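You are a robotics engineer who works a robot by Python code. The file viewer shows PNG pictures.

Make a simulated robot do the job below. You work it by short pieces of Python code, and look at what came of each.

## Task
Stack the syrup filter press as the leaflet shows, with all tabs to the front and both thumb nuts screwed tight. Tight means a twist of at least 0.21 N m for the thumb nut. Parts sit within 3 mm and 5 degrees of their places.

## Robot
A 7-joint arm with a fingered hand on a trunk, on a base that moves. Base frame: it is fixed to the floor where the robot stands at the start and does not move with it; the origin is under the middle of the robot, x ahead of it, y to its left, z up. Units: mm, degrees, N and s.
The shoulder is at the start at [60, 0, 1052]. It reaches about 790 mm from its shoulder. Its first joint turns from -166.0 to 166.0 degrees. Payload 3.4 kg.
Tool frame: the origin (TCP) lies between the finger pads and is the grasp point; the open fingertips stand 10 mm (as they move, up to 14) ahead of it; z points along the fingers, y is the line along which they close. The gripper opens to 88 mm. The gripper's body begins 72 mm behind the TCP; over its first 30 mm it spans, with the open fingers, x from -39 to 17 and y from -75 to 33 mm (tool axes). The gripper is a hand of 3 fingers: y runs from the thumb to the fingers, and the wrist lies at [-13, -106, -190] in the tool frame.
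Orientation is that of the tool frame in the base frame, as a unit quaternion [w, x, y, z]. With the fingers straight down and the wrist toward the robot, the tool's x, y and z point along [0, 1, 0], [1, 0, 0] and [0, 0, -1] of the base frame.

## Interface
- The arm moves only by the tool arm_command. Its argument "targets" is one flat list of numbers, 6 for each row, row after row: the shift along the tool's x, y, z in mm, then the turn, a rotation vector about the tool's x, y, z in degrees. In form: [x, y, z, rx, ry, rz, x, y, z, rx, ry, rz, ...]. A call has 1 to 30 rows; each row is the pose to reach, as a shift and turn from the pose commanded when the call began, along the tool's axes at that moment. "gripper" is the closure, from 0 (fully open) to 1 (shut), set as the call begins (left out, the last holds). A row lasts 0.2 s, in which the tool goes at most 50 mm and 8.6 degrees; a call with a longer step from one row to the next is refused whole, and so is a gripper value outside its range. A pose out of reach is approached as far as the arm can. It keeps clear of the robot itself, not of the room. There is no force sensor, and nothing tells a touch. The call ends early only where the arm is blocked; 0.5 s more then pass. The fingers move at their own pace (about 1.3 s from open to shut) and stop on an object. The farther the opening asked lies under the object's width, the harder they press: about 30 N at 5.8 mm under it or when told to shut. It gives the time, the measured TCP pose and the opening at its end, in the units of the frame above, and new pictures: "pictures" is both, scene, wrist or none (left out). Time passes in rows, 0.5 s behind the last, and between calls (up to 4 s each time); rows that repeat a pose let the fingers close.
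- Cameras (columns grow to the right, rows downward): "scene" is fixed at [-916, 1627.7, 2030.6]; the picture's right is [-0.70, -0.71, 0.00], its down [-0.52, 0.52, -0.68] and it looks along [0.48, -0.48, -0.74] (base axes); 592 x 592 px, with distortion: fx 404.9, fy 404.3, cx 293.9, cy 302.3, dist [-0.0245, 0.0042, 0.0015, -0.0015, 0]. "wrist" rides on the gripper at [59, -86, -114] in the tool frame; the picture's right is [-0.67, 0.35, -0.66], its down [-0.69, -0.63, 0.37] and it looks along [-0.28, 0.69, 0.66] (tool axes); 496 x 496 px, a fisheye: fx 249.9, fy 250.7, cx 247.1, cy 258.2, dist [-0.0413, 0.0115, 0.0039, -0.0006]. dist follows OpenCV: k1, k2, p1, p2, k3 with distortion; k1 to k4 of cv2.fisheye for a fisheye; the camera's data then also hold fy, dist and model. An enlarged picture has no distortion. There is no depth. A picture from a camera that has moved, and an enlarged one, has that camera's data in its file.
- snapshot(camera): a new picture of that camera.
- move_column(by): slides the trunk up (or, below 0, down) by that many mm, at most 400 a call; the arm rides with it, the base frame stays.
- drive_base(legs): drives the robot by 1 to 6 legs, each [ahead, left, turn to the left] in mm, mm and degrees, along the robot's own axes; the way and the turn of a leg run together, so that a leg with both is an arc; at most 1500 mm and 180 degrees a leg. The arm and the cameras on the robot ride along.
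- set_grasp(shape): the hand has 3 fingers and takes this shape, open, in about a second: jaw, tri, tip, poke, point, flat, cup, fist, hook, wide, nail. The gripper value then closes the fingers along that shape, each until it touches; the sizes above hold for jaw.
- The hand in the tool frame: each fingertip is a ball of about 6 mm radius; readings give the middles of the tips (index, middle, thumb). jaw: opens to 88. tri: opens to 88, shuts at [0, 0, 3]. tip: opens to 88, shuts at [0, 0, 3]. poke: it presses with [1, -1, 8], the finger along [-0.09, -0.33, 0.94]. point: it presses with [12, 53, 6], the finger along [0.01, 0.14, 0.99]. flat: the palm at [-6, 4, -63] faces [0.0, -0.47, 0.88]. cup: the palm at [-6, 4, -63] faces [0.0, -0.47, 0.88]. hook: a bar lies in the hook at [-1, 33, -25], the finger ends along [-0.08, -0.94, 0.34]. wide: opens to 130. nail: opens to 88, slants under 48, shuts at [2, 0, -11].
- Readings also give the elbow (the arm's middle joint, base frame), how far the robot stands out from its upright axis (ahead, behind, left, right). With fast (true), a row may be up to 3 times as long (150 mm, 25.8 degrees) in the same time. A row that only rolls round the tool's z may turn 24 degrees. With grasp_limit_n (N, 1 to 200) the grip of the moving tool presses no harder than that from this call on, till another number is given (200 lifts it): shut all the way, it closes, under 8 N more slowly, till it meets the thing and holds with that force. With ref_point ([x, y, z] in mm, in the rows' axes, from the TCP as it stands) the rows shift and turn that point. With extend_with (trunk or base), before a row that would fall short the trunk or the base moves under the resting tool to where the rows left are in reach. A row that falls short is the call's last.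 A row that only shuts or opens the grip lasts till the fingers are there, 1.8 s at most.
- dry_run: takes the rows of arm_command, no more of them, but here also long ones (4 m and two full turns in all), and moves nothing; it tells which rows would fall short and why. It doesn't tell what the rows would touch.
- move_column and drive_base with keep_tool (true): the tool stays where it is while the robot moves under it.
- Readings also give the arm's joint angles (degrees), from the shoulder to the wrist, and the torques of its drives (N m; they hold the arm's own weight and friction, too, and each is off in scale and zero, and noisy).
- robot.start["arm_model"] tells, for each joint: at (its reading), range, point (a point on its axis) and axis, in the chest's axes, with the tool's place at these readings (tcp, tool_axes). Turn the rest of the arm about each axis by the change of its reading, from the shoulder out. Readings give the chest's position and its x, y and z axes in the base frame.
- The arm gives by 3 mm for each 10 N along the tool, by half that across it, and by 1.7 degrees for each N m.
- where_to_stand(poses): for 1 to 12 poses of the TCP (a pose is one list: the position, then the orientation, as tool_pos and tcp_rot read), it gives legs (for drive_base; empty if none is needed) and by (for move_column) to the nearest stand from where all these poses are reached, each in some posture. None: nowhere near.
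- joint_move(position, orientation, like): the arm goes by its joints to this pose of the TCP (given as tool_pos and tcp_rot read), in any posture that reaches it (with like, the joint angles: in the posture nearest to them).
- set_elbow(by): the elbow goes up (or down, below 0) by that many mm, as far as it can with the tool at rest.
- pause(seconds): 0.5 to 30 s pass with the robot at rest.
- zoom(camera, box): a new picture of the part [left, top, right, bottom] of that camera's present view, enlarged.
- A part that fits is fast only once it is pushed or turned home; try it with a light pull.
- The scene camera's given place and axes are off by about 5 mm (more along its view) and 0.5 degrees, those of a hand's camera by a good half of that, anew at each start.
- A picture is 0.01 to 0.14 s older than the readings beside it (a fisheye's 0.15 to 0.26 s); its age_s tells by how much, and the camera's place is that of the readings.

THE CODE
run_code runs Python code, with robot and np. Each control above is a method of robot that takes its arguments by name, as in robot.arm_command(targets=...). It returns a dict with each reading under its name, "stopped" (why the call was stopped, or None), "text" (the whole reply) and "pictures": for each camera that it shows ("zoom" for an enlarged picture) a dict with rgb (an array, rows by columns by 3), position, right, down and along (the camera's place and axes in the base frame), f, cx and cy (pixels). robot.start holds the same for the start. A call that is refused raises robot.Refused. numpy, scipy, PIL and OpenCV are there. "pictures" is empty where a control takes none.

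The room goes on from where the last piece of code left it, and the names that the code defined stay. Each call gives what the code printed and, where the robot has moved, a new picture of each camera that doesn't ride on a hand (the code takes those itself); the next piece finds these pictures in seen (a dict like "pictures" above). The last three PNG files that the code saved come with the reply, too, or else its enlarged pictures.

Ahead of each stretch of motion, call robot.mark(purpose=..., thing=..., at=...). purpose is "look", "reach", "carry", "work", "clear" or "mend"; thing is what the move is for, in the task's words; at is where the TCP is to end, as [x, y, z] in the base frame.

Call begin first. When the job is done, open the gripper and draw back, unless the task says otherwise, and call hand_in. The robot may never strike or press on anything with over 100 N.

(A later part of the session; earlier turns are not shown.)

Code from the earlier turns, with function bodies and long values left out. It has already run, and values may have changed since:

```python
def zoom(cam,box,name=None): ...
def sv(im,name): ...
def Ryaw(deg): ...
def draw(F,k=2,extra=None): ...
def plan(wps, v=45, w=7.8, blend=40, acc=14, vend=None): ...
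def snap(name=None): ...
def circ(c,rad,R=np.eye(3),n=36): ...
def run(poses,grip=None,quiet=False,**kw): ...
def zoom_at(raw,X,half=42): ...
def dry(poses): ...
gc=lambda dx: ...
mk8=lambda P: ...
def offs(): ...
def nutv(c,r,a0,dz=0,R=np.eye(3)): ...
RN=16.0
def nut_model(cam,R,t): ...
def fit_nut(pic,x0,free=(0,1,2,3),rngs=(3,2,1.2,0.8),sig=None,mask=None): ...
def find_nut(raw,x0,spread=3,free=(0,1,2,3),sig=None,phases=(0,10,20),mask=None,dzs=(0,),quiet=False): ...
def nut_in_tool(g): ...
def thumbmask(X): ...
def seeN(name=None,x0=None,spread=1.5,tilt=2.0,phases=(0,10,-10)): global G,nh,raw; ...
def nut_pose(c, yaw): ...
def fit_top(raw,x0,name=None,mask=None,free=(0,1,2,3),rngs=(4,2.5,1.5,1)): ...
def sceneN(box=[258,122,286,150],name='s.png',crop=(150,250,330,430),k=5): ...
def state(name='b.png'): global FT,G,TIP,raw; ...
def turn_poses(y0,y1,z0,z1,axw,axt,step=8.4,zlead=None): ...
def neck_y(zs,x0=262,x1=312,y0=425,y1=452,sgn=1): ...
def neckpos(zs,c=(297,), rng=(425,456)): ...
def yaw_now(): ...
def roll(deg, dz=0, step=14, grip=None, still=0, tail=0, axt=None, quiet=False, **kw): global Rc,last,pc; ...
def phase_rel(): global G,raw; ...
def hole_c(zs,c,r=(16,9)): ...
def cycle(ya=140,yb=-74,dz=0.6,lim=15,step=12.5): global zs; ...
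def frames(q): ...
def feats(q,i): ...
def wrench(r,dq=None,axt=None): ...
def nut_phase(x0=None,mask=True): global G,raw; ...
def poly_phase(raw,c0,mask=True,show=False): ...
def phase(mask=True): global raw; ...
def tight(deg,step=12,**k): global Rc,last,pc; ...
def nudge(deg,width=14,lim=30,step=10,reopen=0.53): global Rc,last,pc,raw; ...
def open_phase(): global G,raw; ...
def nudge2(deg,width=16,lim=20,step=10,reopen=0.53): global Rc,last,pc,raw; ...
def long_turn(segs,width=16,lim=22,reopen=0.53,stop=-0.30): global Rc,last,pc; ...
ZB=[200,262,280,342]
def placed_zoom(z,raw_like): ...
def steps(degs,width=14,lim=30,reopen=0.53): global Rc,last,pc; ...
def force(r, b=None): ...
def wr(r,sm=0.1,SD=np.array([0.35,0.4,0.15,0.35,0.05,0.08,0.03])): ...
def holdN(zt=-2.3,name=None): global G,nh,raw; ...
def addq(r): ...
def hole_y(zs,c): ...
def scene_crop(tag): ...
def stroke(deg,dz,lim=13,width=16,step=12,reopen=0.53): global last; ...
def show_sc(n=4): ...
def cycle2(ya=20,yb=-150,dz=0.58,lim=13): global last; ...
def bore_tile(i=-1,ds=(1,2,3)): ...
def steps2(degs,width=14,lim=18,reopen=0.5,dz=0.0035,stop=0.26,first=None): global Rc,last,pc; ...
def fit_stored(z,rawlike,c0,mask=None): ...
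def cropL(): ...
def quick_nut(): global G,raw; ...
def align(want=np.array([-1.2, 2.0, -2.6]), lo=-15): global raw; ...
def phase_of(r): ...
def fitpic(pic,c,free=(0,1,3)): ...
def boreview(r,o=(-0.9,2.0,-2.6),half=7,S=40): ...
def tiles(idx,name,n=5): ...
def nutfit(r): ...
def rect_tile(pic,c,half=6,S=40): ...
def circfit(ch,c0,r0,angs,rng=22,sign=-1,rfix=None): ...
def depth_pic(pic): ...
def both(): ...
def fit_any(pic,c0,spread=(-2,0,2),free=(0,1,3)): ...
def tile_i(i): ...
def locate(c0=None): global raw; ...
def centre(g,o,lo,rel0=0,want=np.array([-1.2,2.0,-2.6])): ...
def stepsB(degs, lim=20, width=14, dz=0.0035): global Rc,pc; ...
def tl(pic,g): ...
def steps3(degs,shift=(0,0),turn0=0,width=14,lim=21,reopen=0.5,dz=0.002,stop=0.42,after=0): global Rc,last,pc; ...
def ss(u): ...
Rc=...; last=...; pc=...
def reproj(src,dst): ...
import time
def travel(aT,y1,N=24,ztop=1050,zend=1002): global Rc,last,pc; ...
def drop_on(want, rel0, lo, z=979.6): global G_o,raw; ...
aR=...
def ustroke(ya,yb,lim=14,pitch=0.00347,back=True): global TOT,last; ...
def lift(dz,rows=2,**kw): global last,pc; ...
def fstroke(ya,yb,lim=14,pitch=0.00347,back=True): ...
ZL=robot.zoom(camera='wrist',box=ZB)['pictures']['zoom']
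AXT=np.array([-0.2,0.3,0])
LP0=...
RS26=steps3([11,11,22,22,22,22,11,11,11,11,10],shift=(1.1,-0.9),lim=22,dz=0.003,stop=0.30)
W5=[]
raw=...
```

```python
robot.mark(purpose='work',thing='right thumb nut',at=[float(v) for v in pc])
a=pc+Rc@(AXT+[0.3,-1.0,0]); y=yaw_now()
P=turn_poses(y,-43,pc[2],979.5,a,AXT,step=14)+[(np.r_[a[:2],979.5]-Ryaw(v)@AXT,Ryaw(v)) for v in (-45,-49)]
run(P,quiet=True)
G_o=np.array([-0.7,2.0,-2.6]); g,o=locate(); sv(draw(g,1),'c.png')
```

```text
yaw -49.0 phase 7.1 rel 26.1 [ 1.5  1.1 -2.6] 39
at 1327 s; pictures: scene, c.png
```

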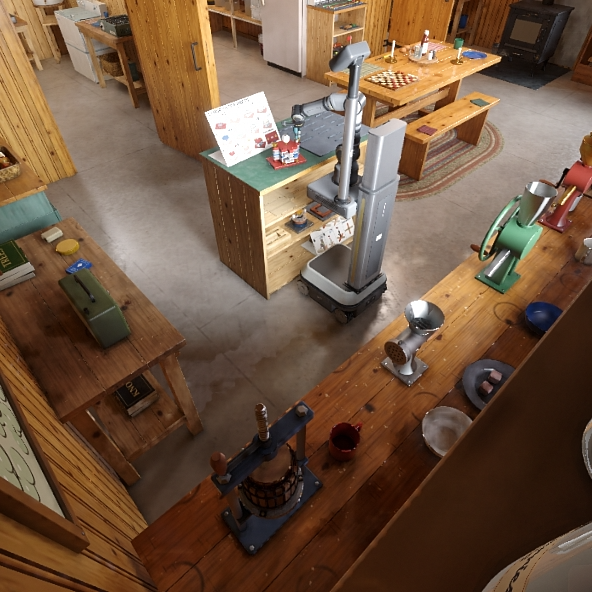

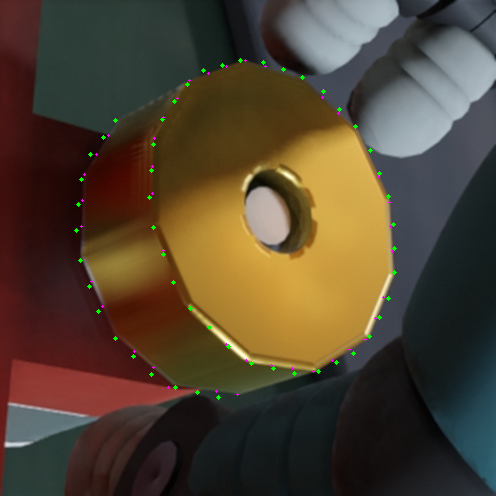

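```python
g3=fit_any(g['pic'],np.array(g['x'][:3])-[0,0,1],(-1,0,1),free=(0,1,2,3)); o3=nut_in_tool(g3)[0]; print(g3['x'][:4].round(1),g3['n'],round(g3['rms'],2),o3.round(1),last['tool_pos'],pc.round(1))
sv(draw(g3,1),'c.png')
```

```text
[652.7  89.4 979.8  11.7] 41 0.13 [ 0.4  2.9 -0.3] [650.4, 91.2, 982.3] [650.4  91.3 979.5]
at 1327 s; pictures: c.png
```

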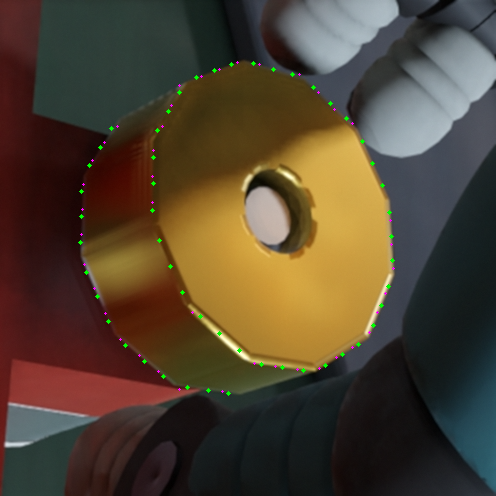

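```python
run([(pc+Rc@np.array([1.1,0.3,2.2]),Rc)],quiet=True)
raw=snap(); c0=pc+Rc@np.array([-0.8,2.6,-2.6]); pic=zoom_at(raw,circ(c0+[0,0,-5],RN+6),half=16); g=fit_any(pic,c0,(-1,1),free=(0,1,2,3)); o=nut_in_tool(g)[0]; print(o.round(1),g['n'],'ph %.1f'%(g['x'][3]%30),last['tool_pos'])
if g['n']>=30 and abs(o[2]+2.6)<2 and np.hypot(o[0]+0.8,o[1]-2.5)<2.5:
    AXT=np.array([-0.4,0.8,0]); sh=np.clip((o-np.array([-0.8,2.5,0]))[:2]*0.6,-1,1)
    RS27=steps3([11,9,7,6,6,7,7,7,7],shift=sh,lim=22,dz=0.002,stop=0.36)
```

```text
[-0.1  2.3 -2. ] 38 ph 13.2 [651.2, 91.8, 980.8]
twist reached
t 1329.5 yaw -60 w 23.2 thumb x -3.0 F [-0.2 -0.6 -2. ] Mz 0.07 corr 0.07 ph 10
t 1330.5 yaw -69 w 21.7 thumb x -5.1 F [-1.7  0.8  1.4] Mz 0.21 corr 0.19 ph 11
t 1331.3 yaw -76 w 21.1 thumb x -6.1 F [1.9 0.2 2.9] Mz 0.32 corr 0.34 ph 15
t 1332.0 yaw -82 w 21.8 thumb x -6.1 F [ 3.6 -1.2  3.6] Mz 0.41 corr 0.46 ph 11
t 1333.5 yaw -82 w 43.6 thumb x -1.3 F [0.1 0.2 0.5] Mz 0.00 corr 0.00 ph 12
at 1334 s; pictures: scene, b.png
```

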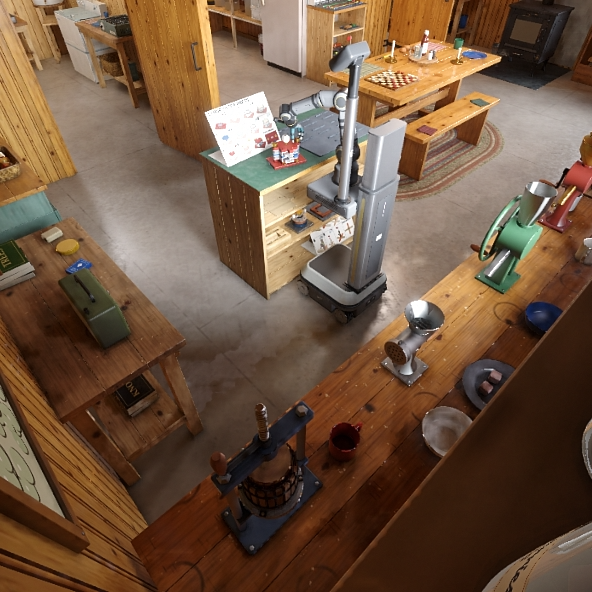

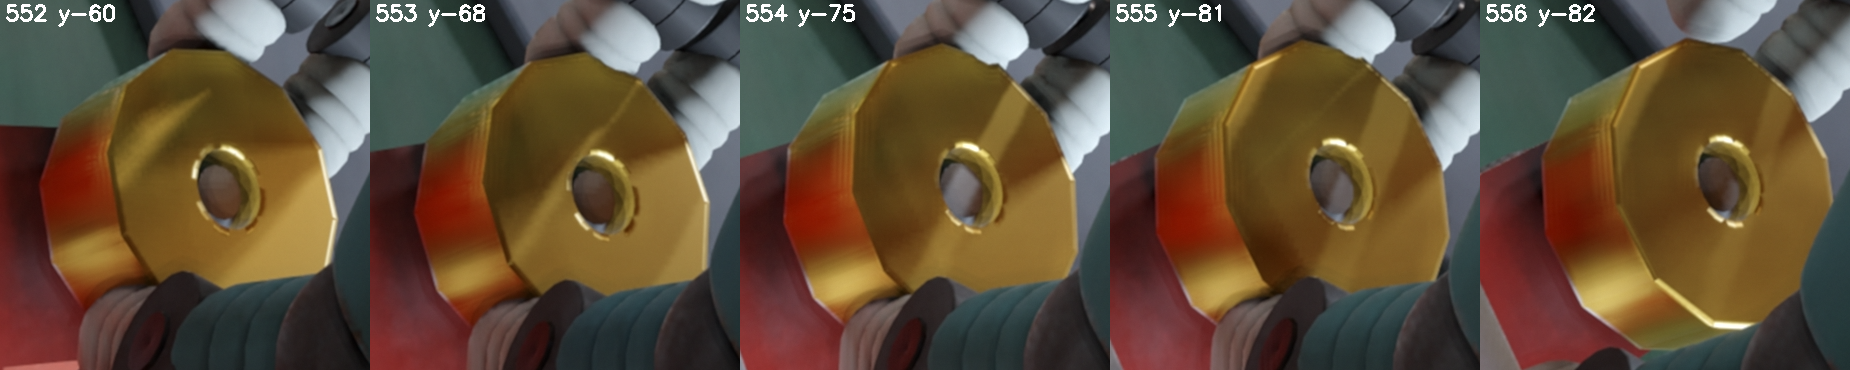

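```python
p=snap('w.png')
z=zoom('scene',[256,112,320,176],'s.png')
P=plan([(np.r_[pc[:2],1046],Rc),(np.r_[pc[0]-90,pc[1]-20,1130],Rc)],v=35,acc=12,blend=[16])
print(len(P),dry(P))
print([np.round(q[0]).tolist() for q in P])
```

```text
8 every row is in reach
[[652.0, 92.0, 988.0], [652.0, 92.0, 1010.0], [650.0, 92.0, 1042.0], [630.0, 87.0, 1067.0], [605.0, 82.0, 1090.0], [583.0, 77.0, 1110.0], [569.0, 74.0, 1124.0], [562.0, 72.0, 1130.0]]
at 1334 s; pictures: scene, w.png, s.png
```

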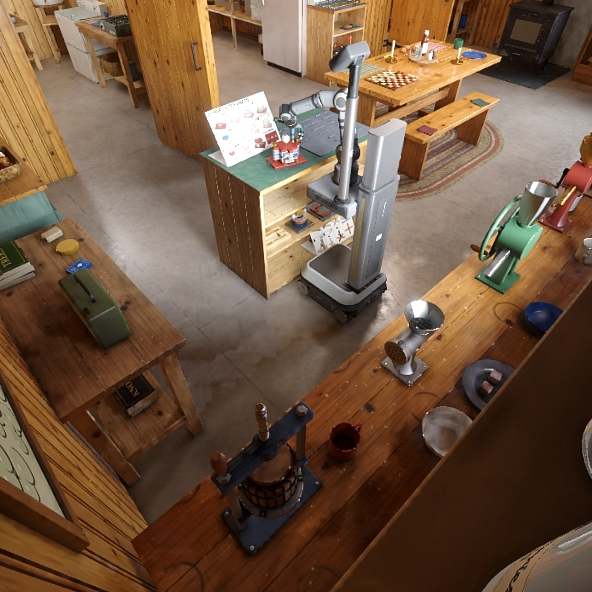

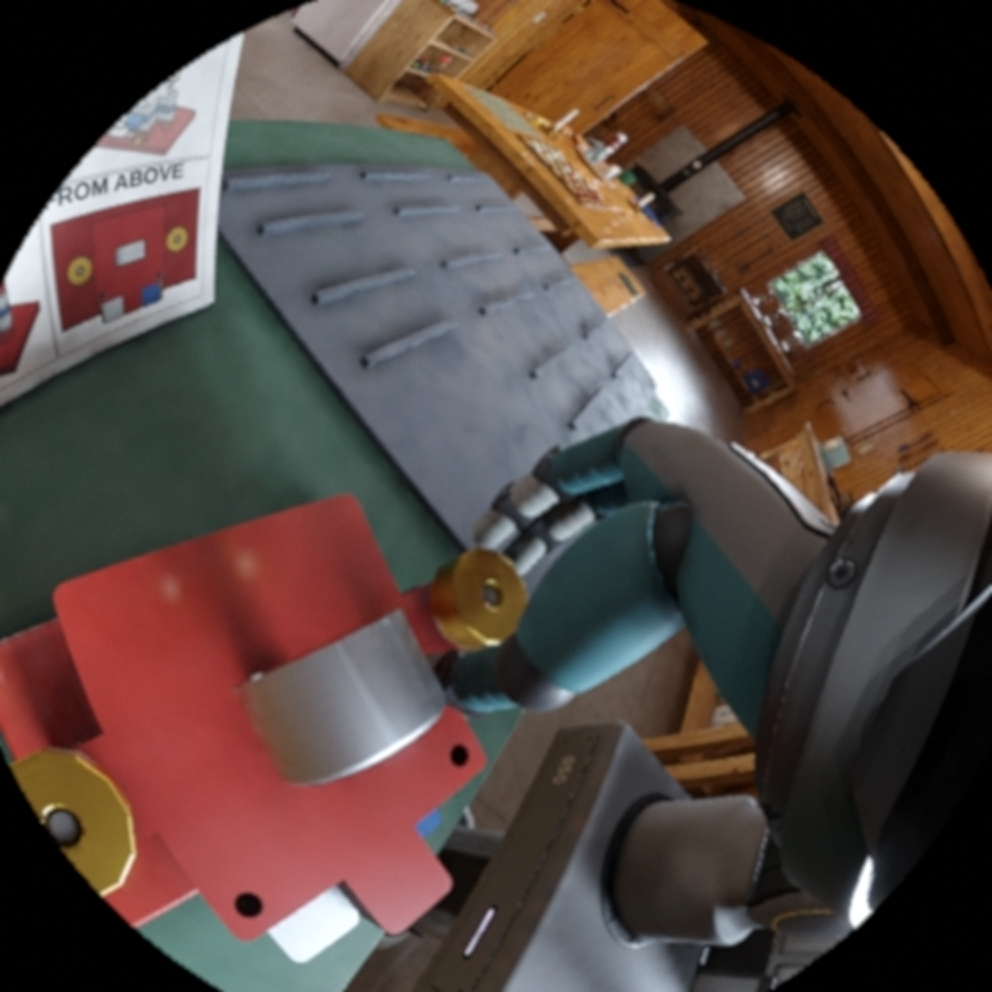

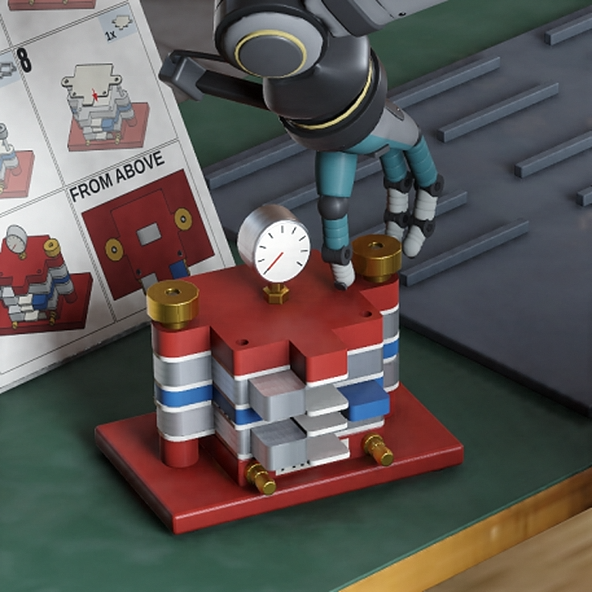

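```python
robot.mark(purpose='clear',thing='right thumb nut',at=[562,72,1130])
r=run(P[:3])
r=run(P[3:],grip=0.0)
print(r['text'][:600])
p=snap('w.png')
z=zoom('scene',[256,112,320,176],'s.png')
```

```text
t 1334.7 pos [650.2, 91.1, 1045.4] yaw -81.85 z-axis [-0.0019, -0.0021, -1.0] grip 44.0 stop None
   tips [[4.9, 27.6, 3.0], [-9.3, 28.8, 2.9], [0.2, -28.5, 2.1]] q [5.8, -0.9, 30.9, 103.7, -34.7, 89.5, 110.9] tq [-0.48, -5.1, 0.33, -5.54, -0.39, 0.11, 0.01]
   meas-cmd [-0.14 -0.64  3.38] [-0.12  0.11  0.15] rows 3
t 1336.2 pos [561.4, 72.6, 1131.8] yaw -81.98 z-axis [0.0001, -0.002, -1.0] grip 86.1 stop None
   tips [[5.1, 49.6, 2.0], [-9.0, 50.1, 3.1], [-0.2, -50.3, 1.4]] q [5.6, -22.4, 25.6, 105.9, -27.4, 100.0, 95.8] tq [-0.24, -1.54, -0.11, -5.76, -0.44, 0.12, -0.01]
   meas-cmd [-0.8   0.44  1.8 ] [-0.11 -0.01  0.02] rows 5
clock: 1336.2
tool_pos: [561.4, 72.6, 1131.8]
tcp_rot: [0.001, 0.998, 0.07, 0.0]
grip_width: 86.1
shape: jaw
fingertips: [[5.1, 49.6, 2.0], [-9.0, 50.1, 3.1], [-0.2, -50.3, 1.4]]
joint angles: [5.6, -22.4, 25.6, 105.9, -27.4, 100.0, 95.8]
joint torques: [-0.24, -1.54, -0.11, -5.76, -0.44, 0.12, -0.01]
elbow: [245.9, 69.5, 1260.9]
joints allow a turn about the tool's z of: [30.0, -30.0]
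trunk travel left (down, up): [-485.0, 105.0]
robot x, y, heading: [252.5, 47.5, -0.2]
stands out: [368.0, 265.0, 269.0, 268.0]
chest position: [254.6, 50.1, 1010.0]
chest axes: [[1.0, -0.0055, 0.0007], [0.0055,
at 1336 s; pictures: scene, w.png, s.png
```

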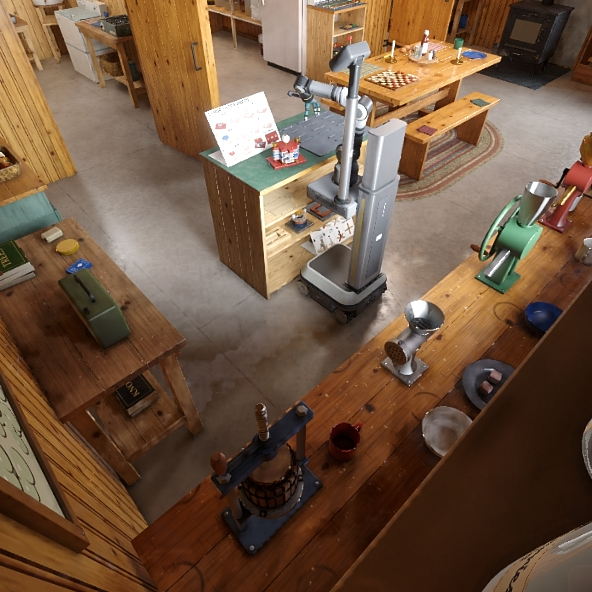

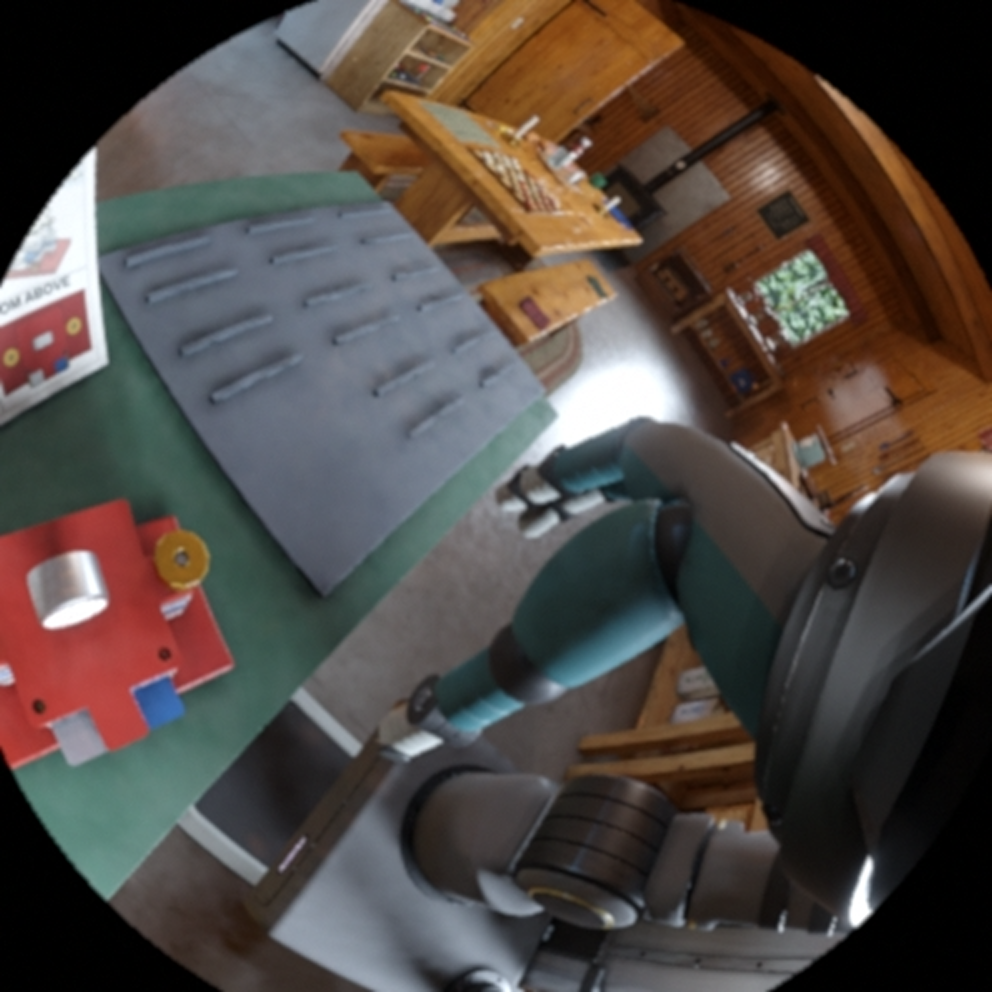

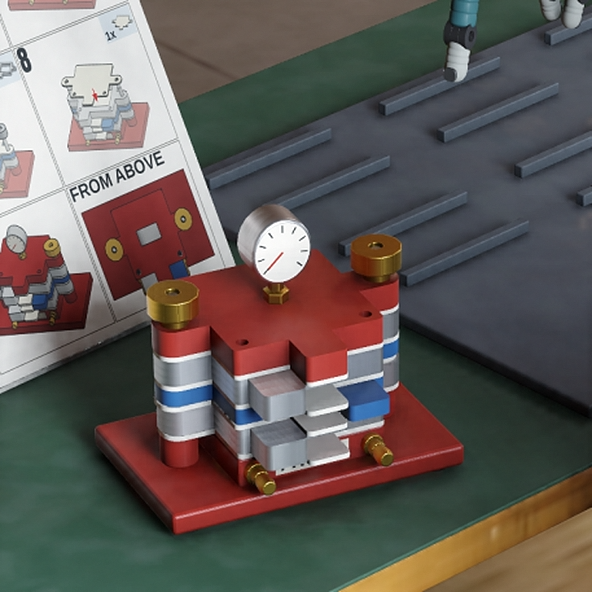

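```python
r=robot.snapshot(camera='scene'); print(r['text'][:200])
z1=zoom('scene',[200,88,284,172],'leaf.png')
z2=zoom('scene',[266,126,310,170],'s.png')
z3=zoom('wrist',[0,240,130,390],'w.png')
```

```text
taken
at 1336 s; pictures: leaf.png, s.png, w.png
```

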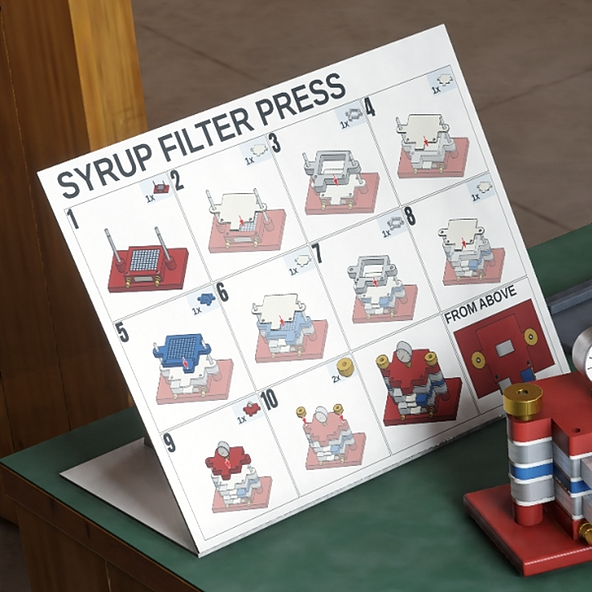

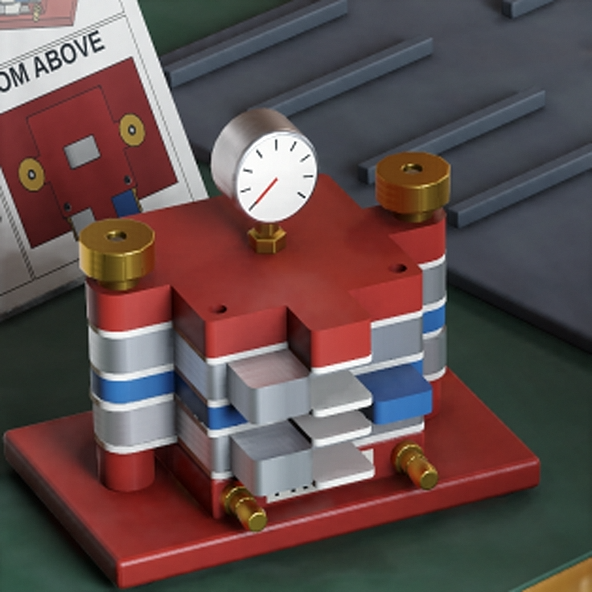

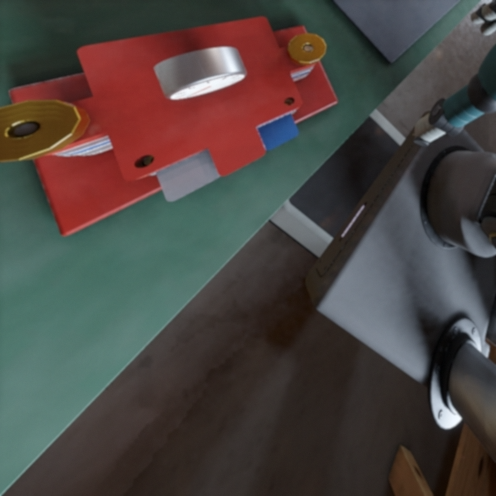

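Request:
hand_in()

```text
Handed in.
```

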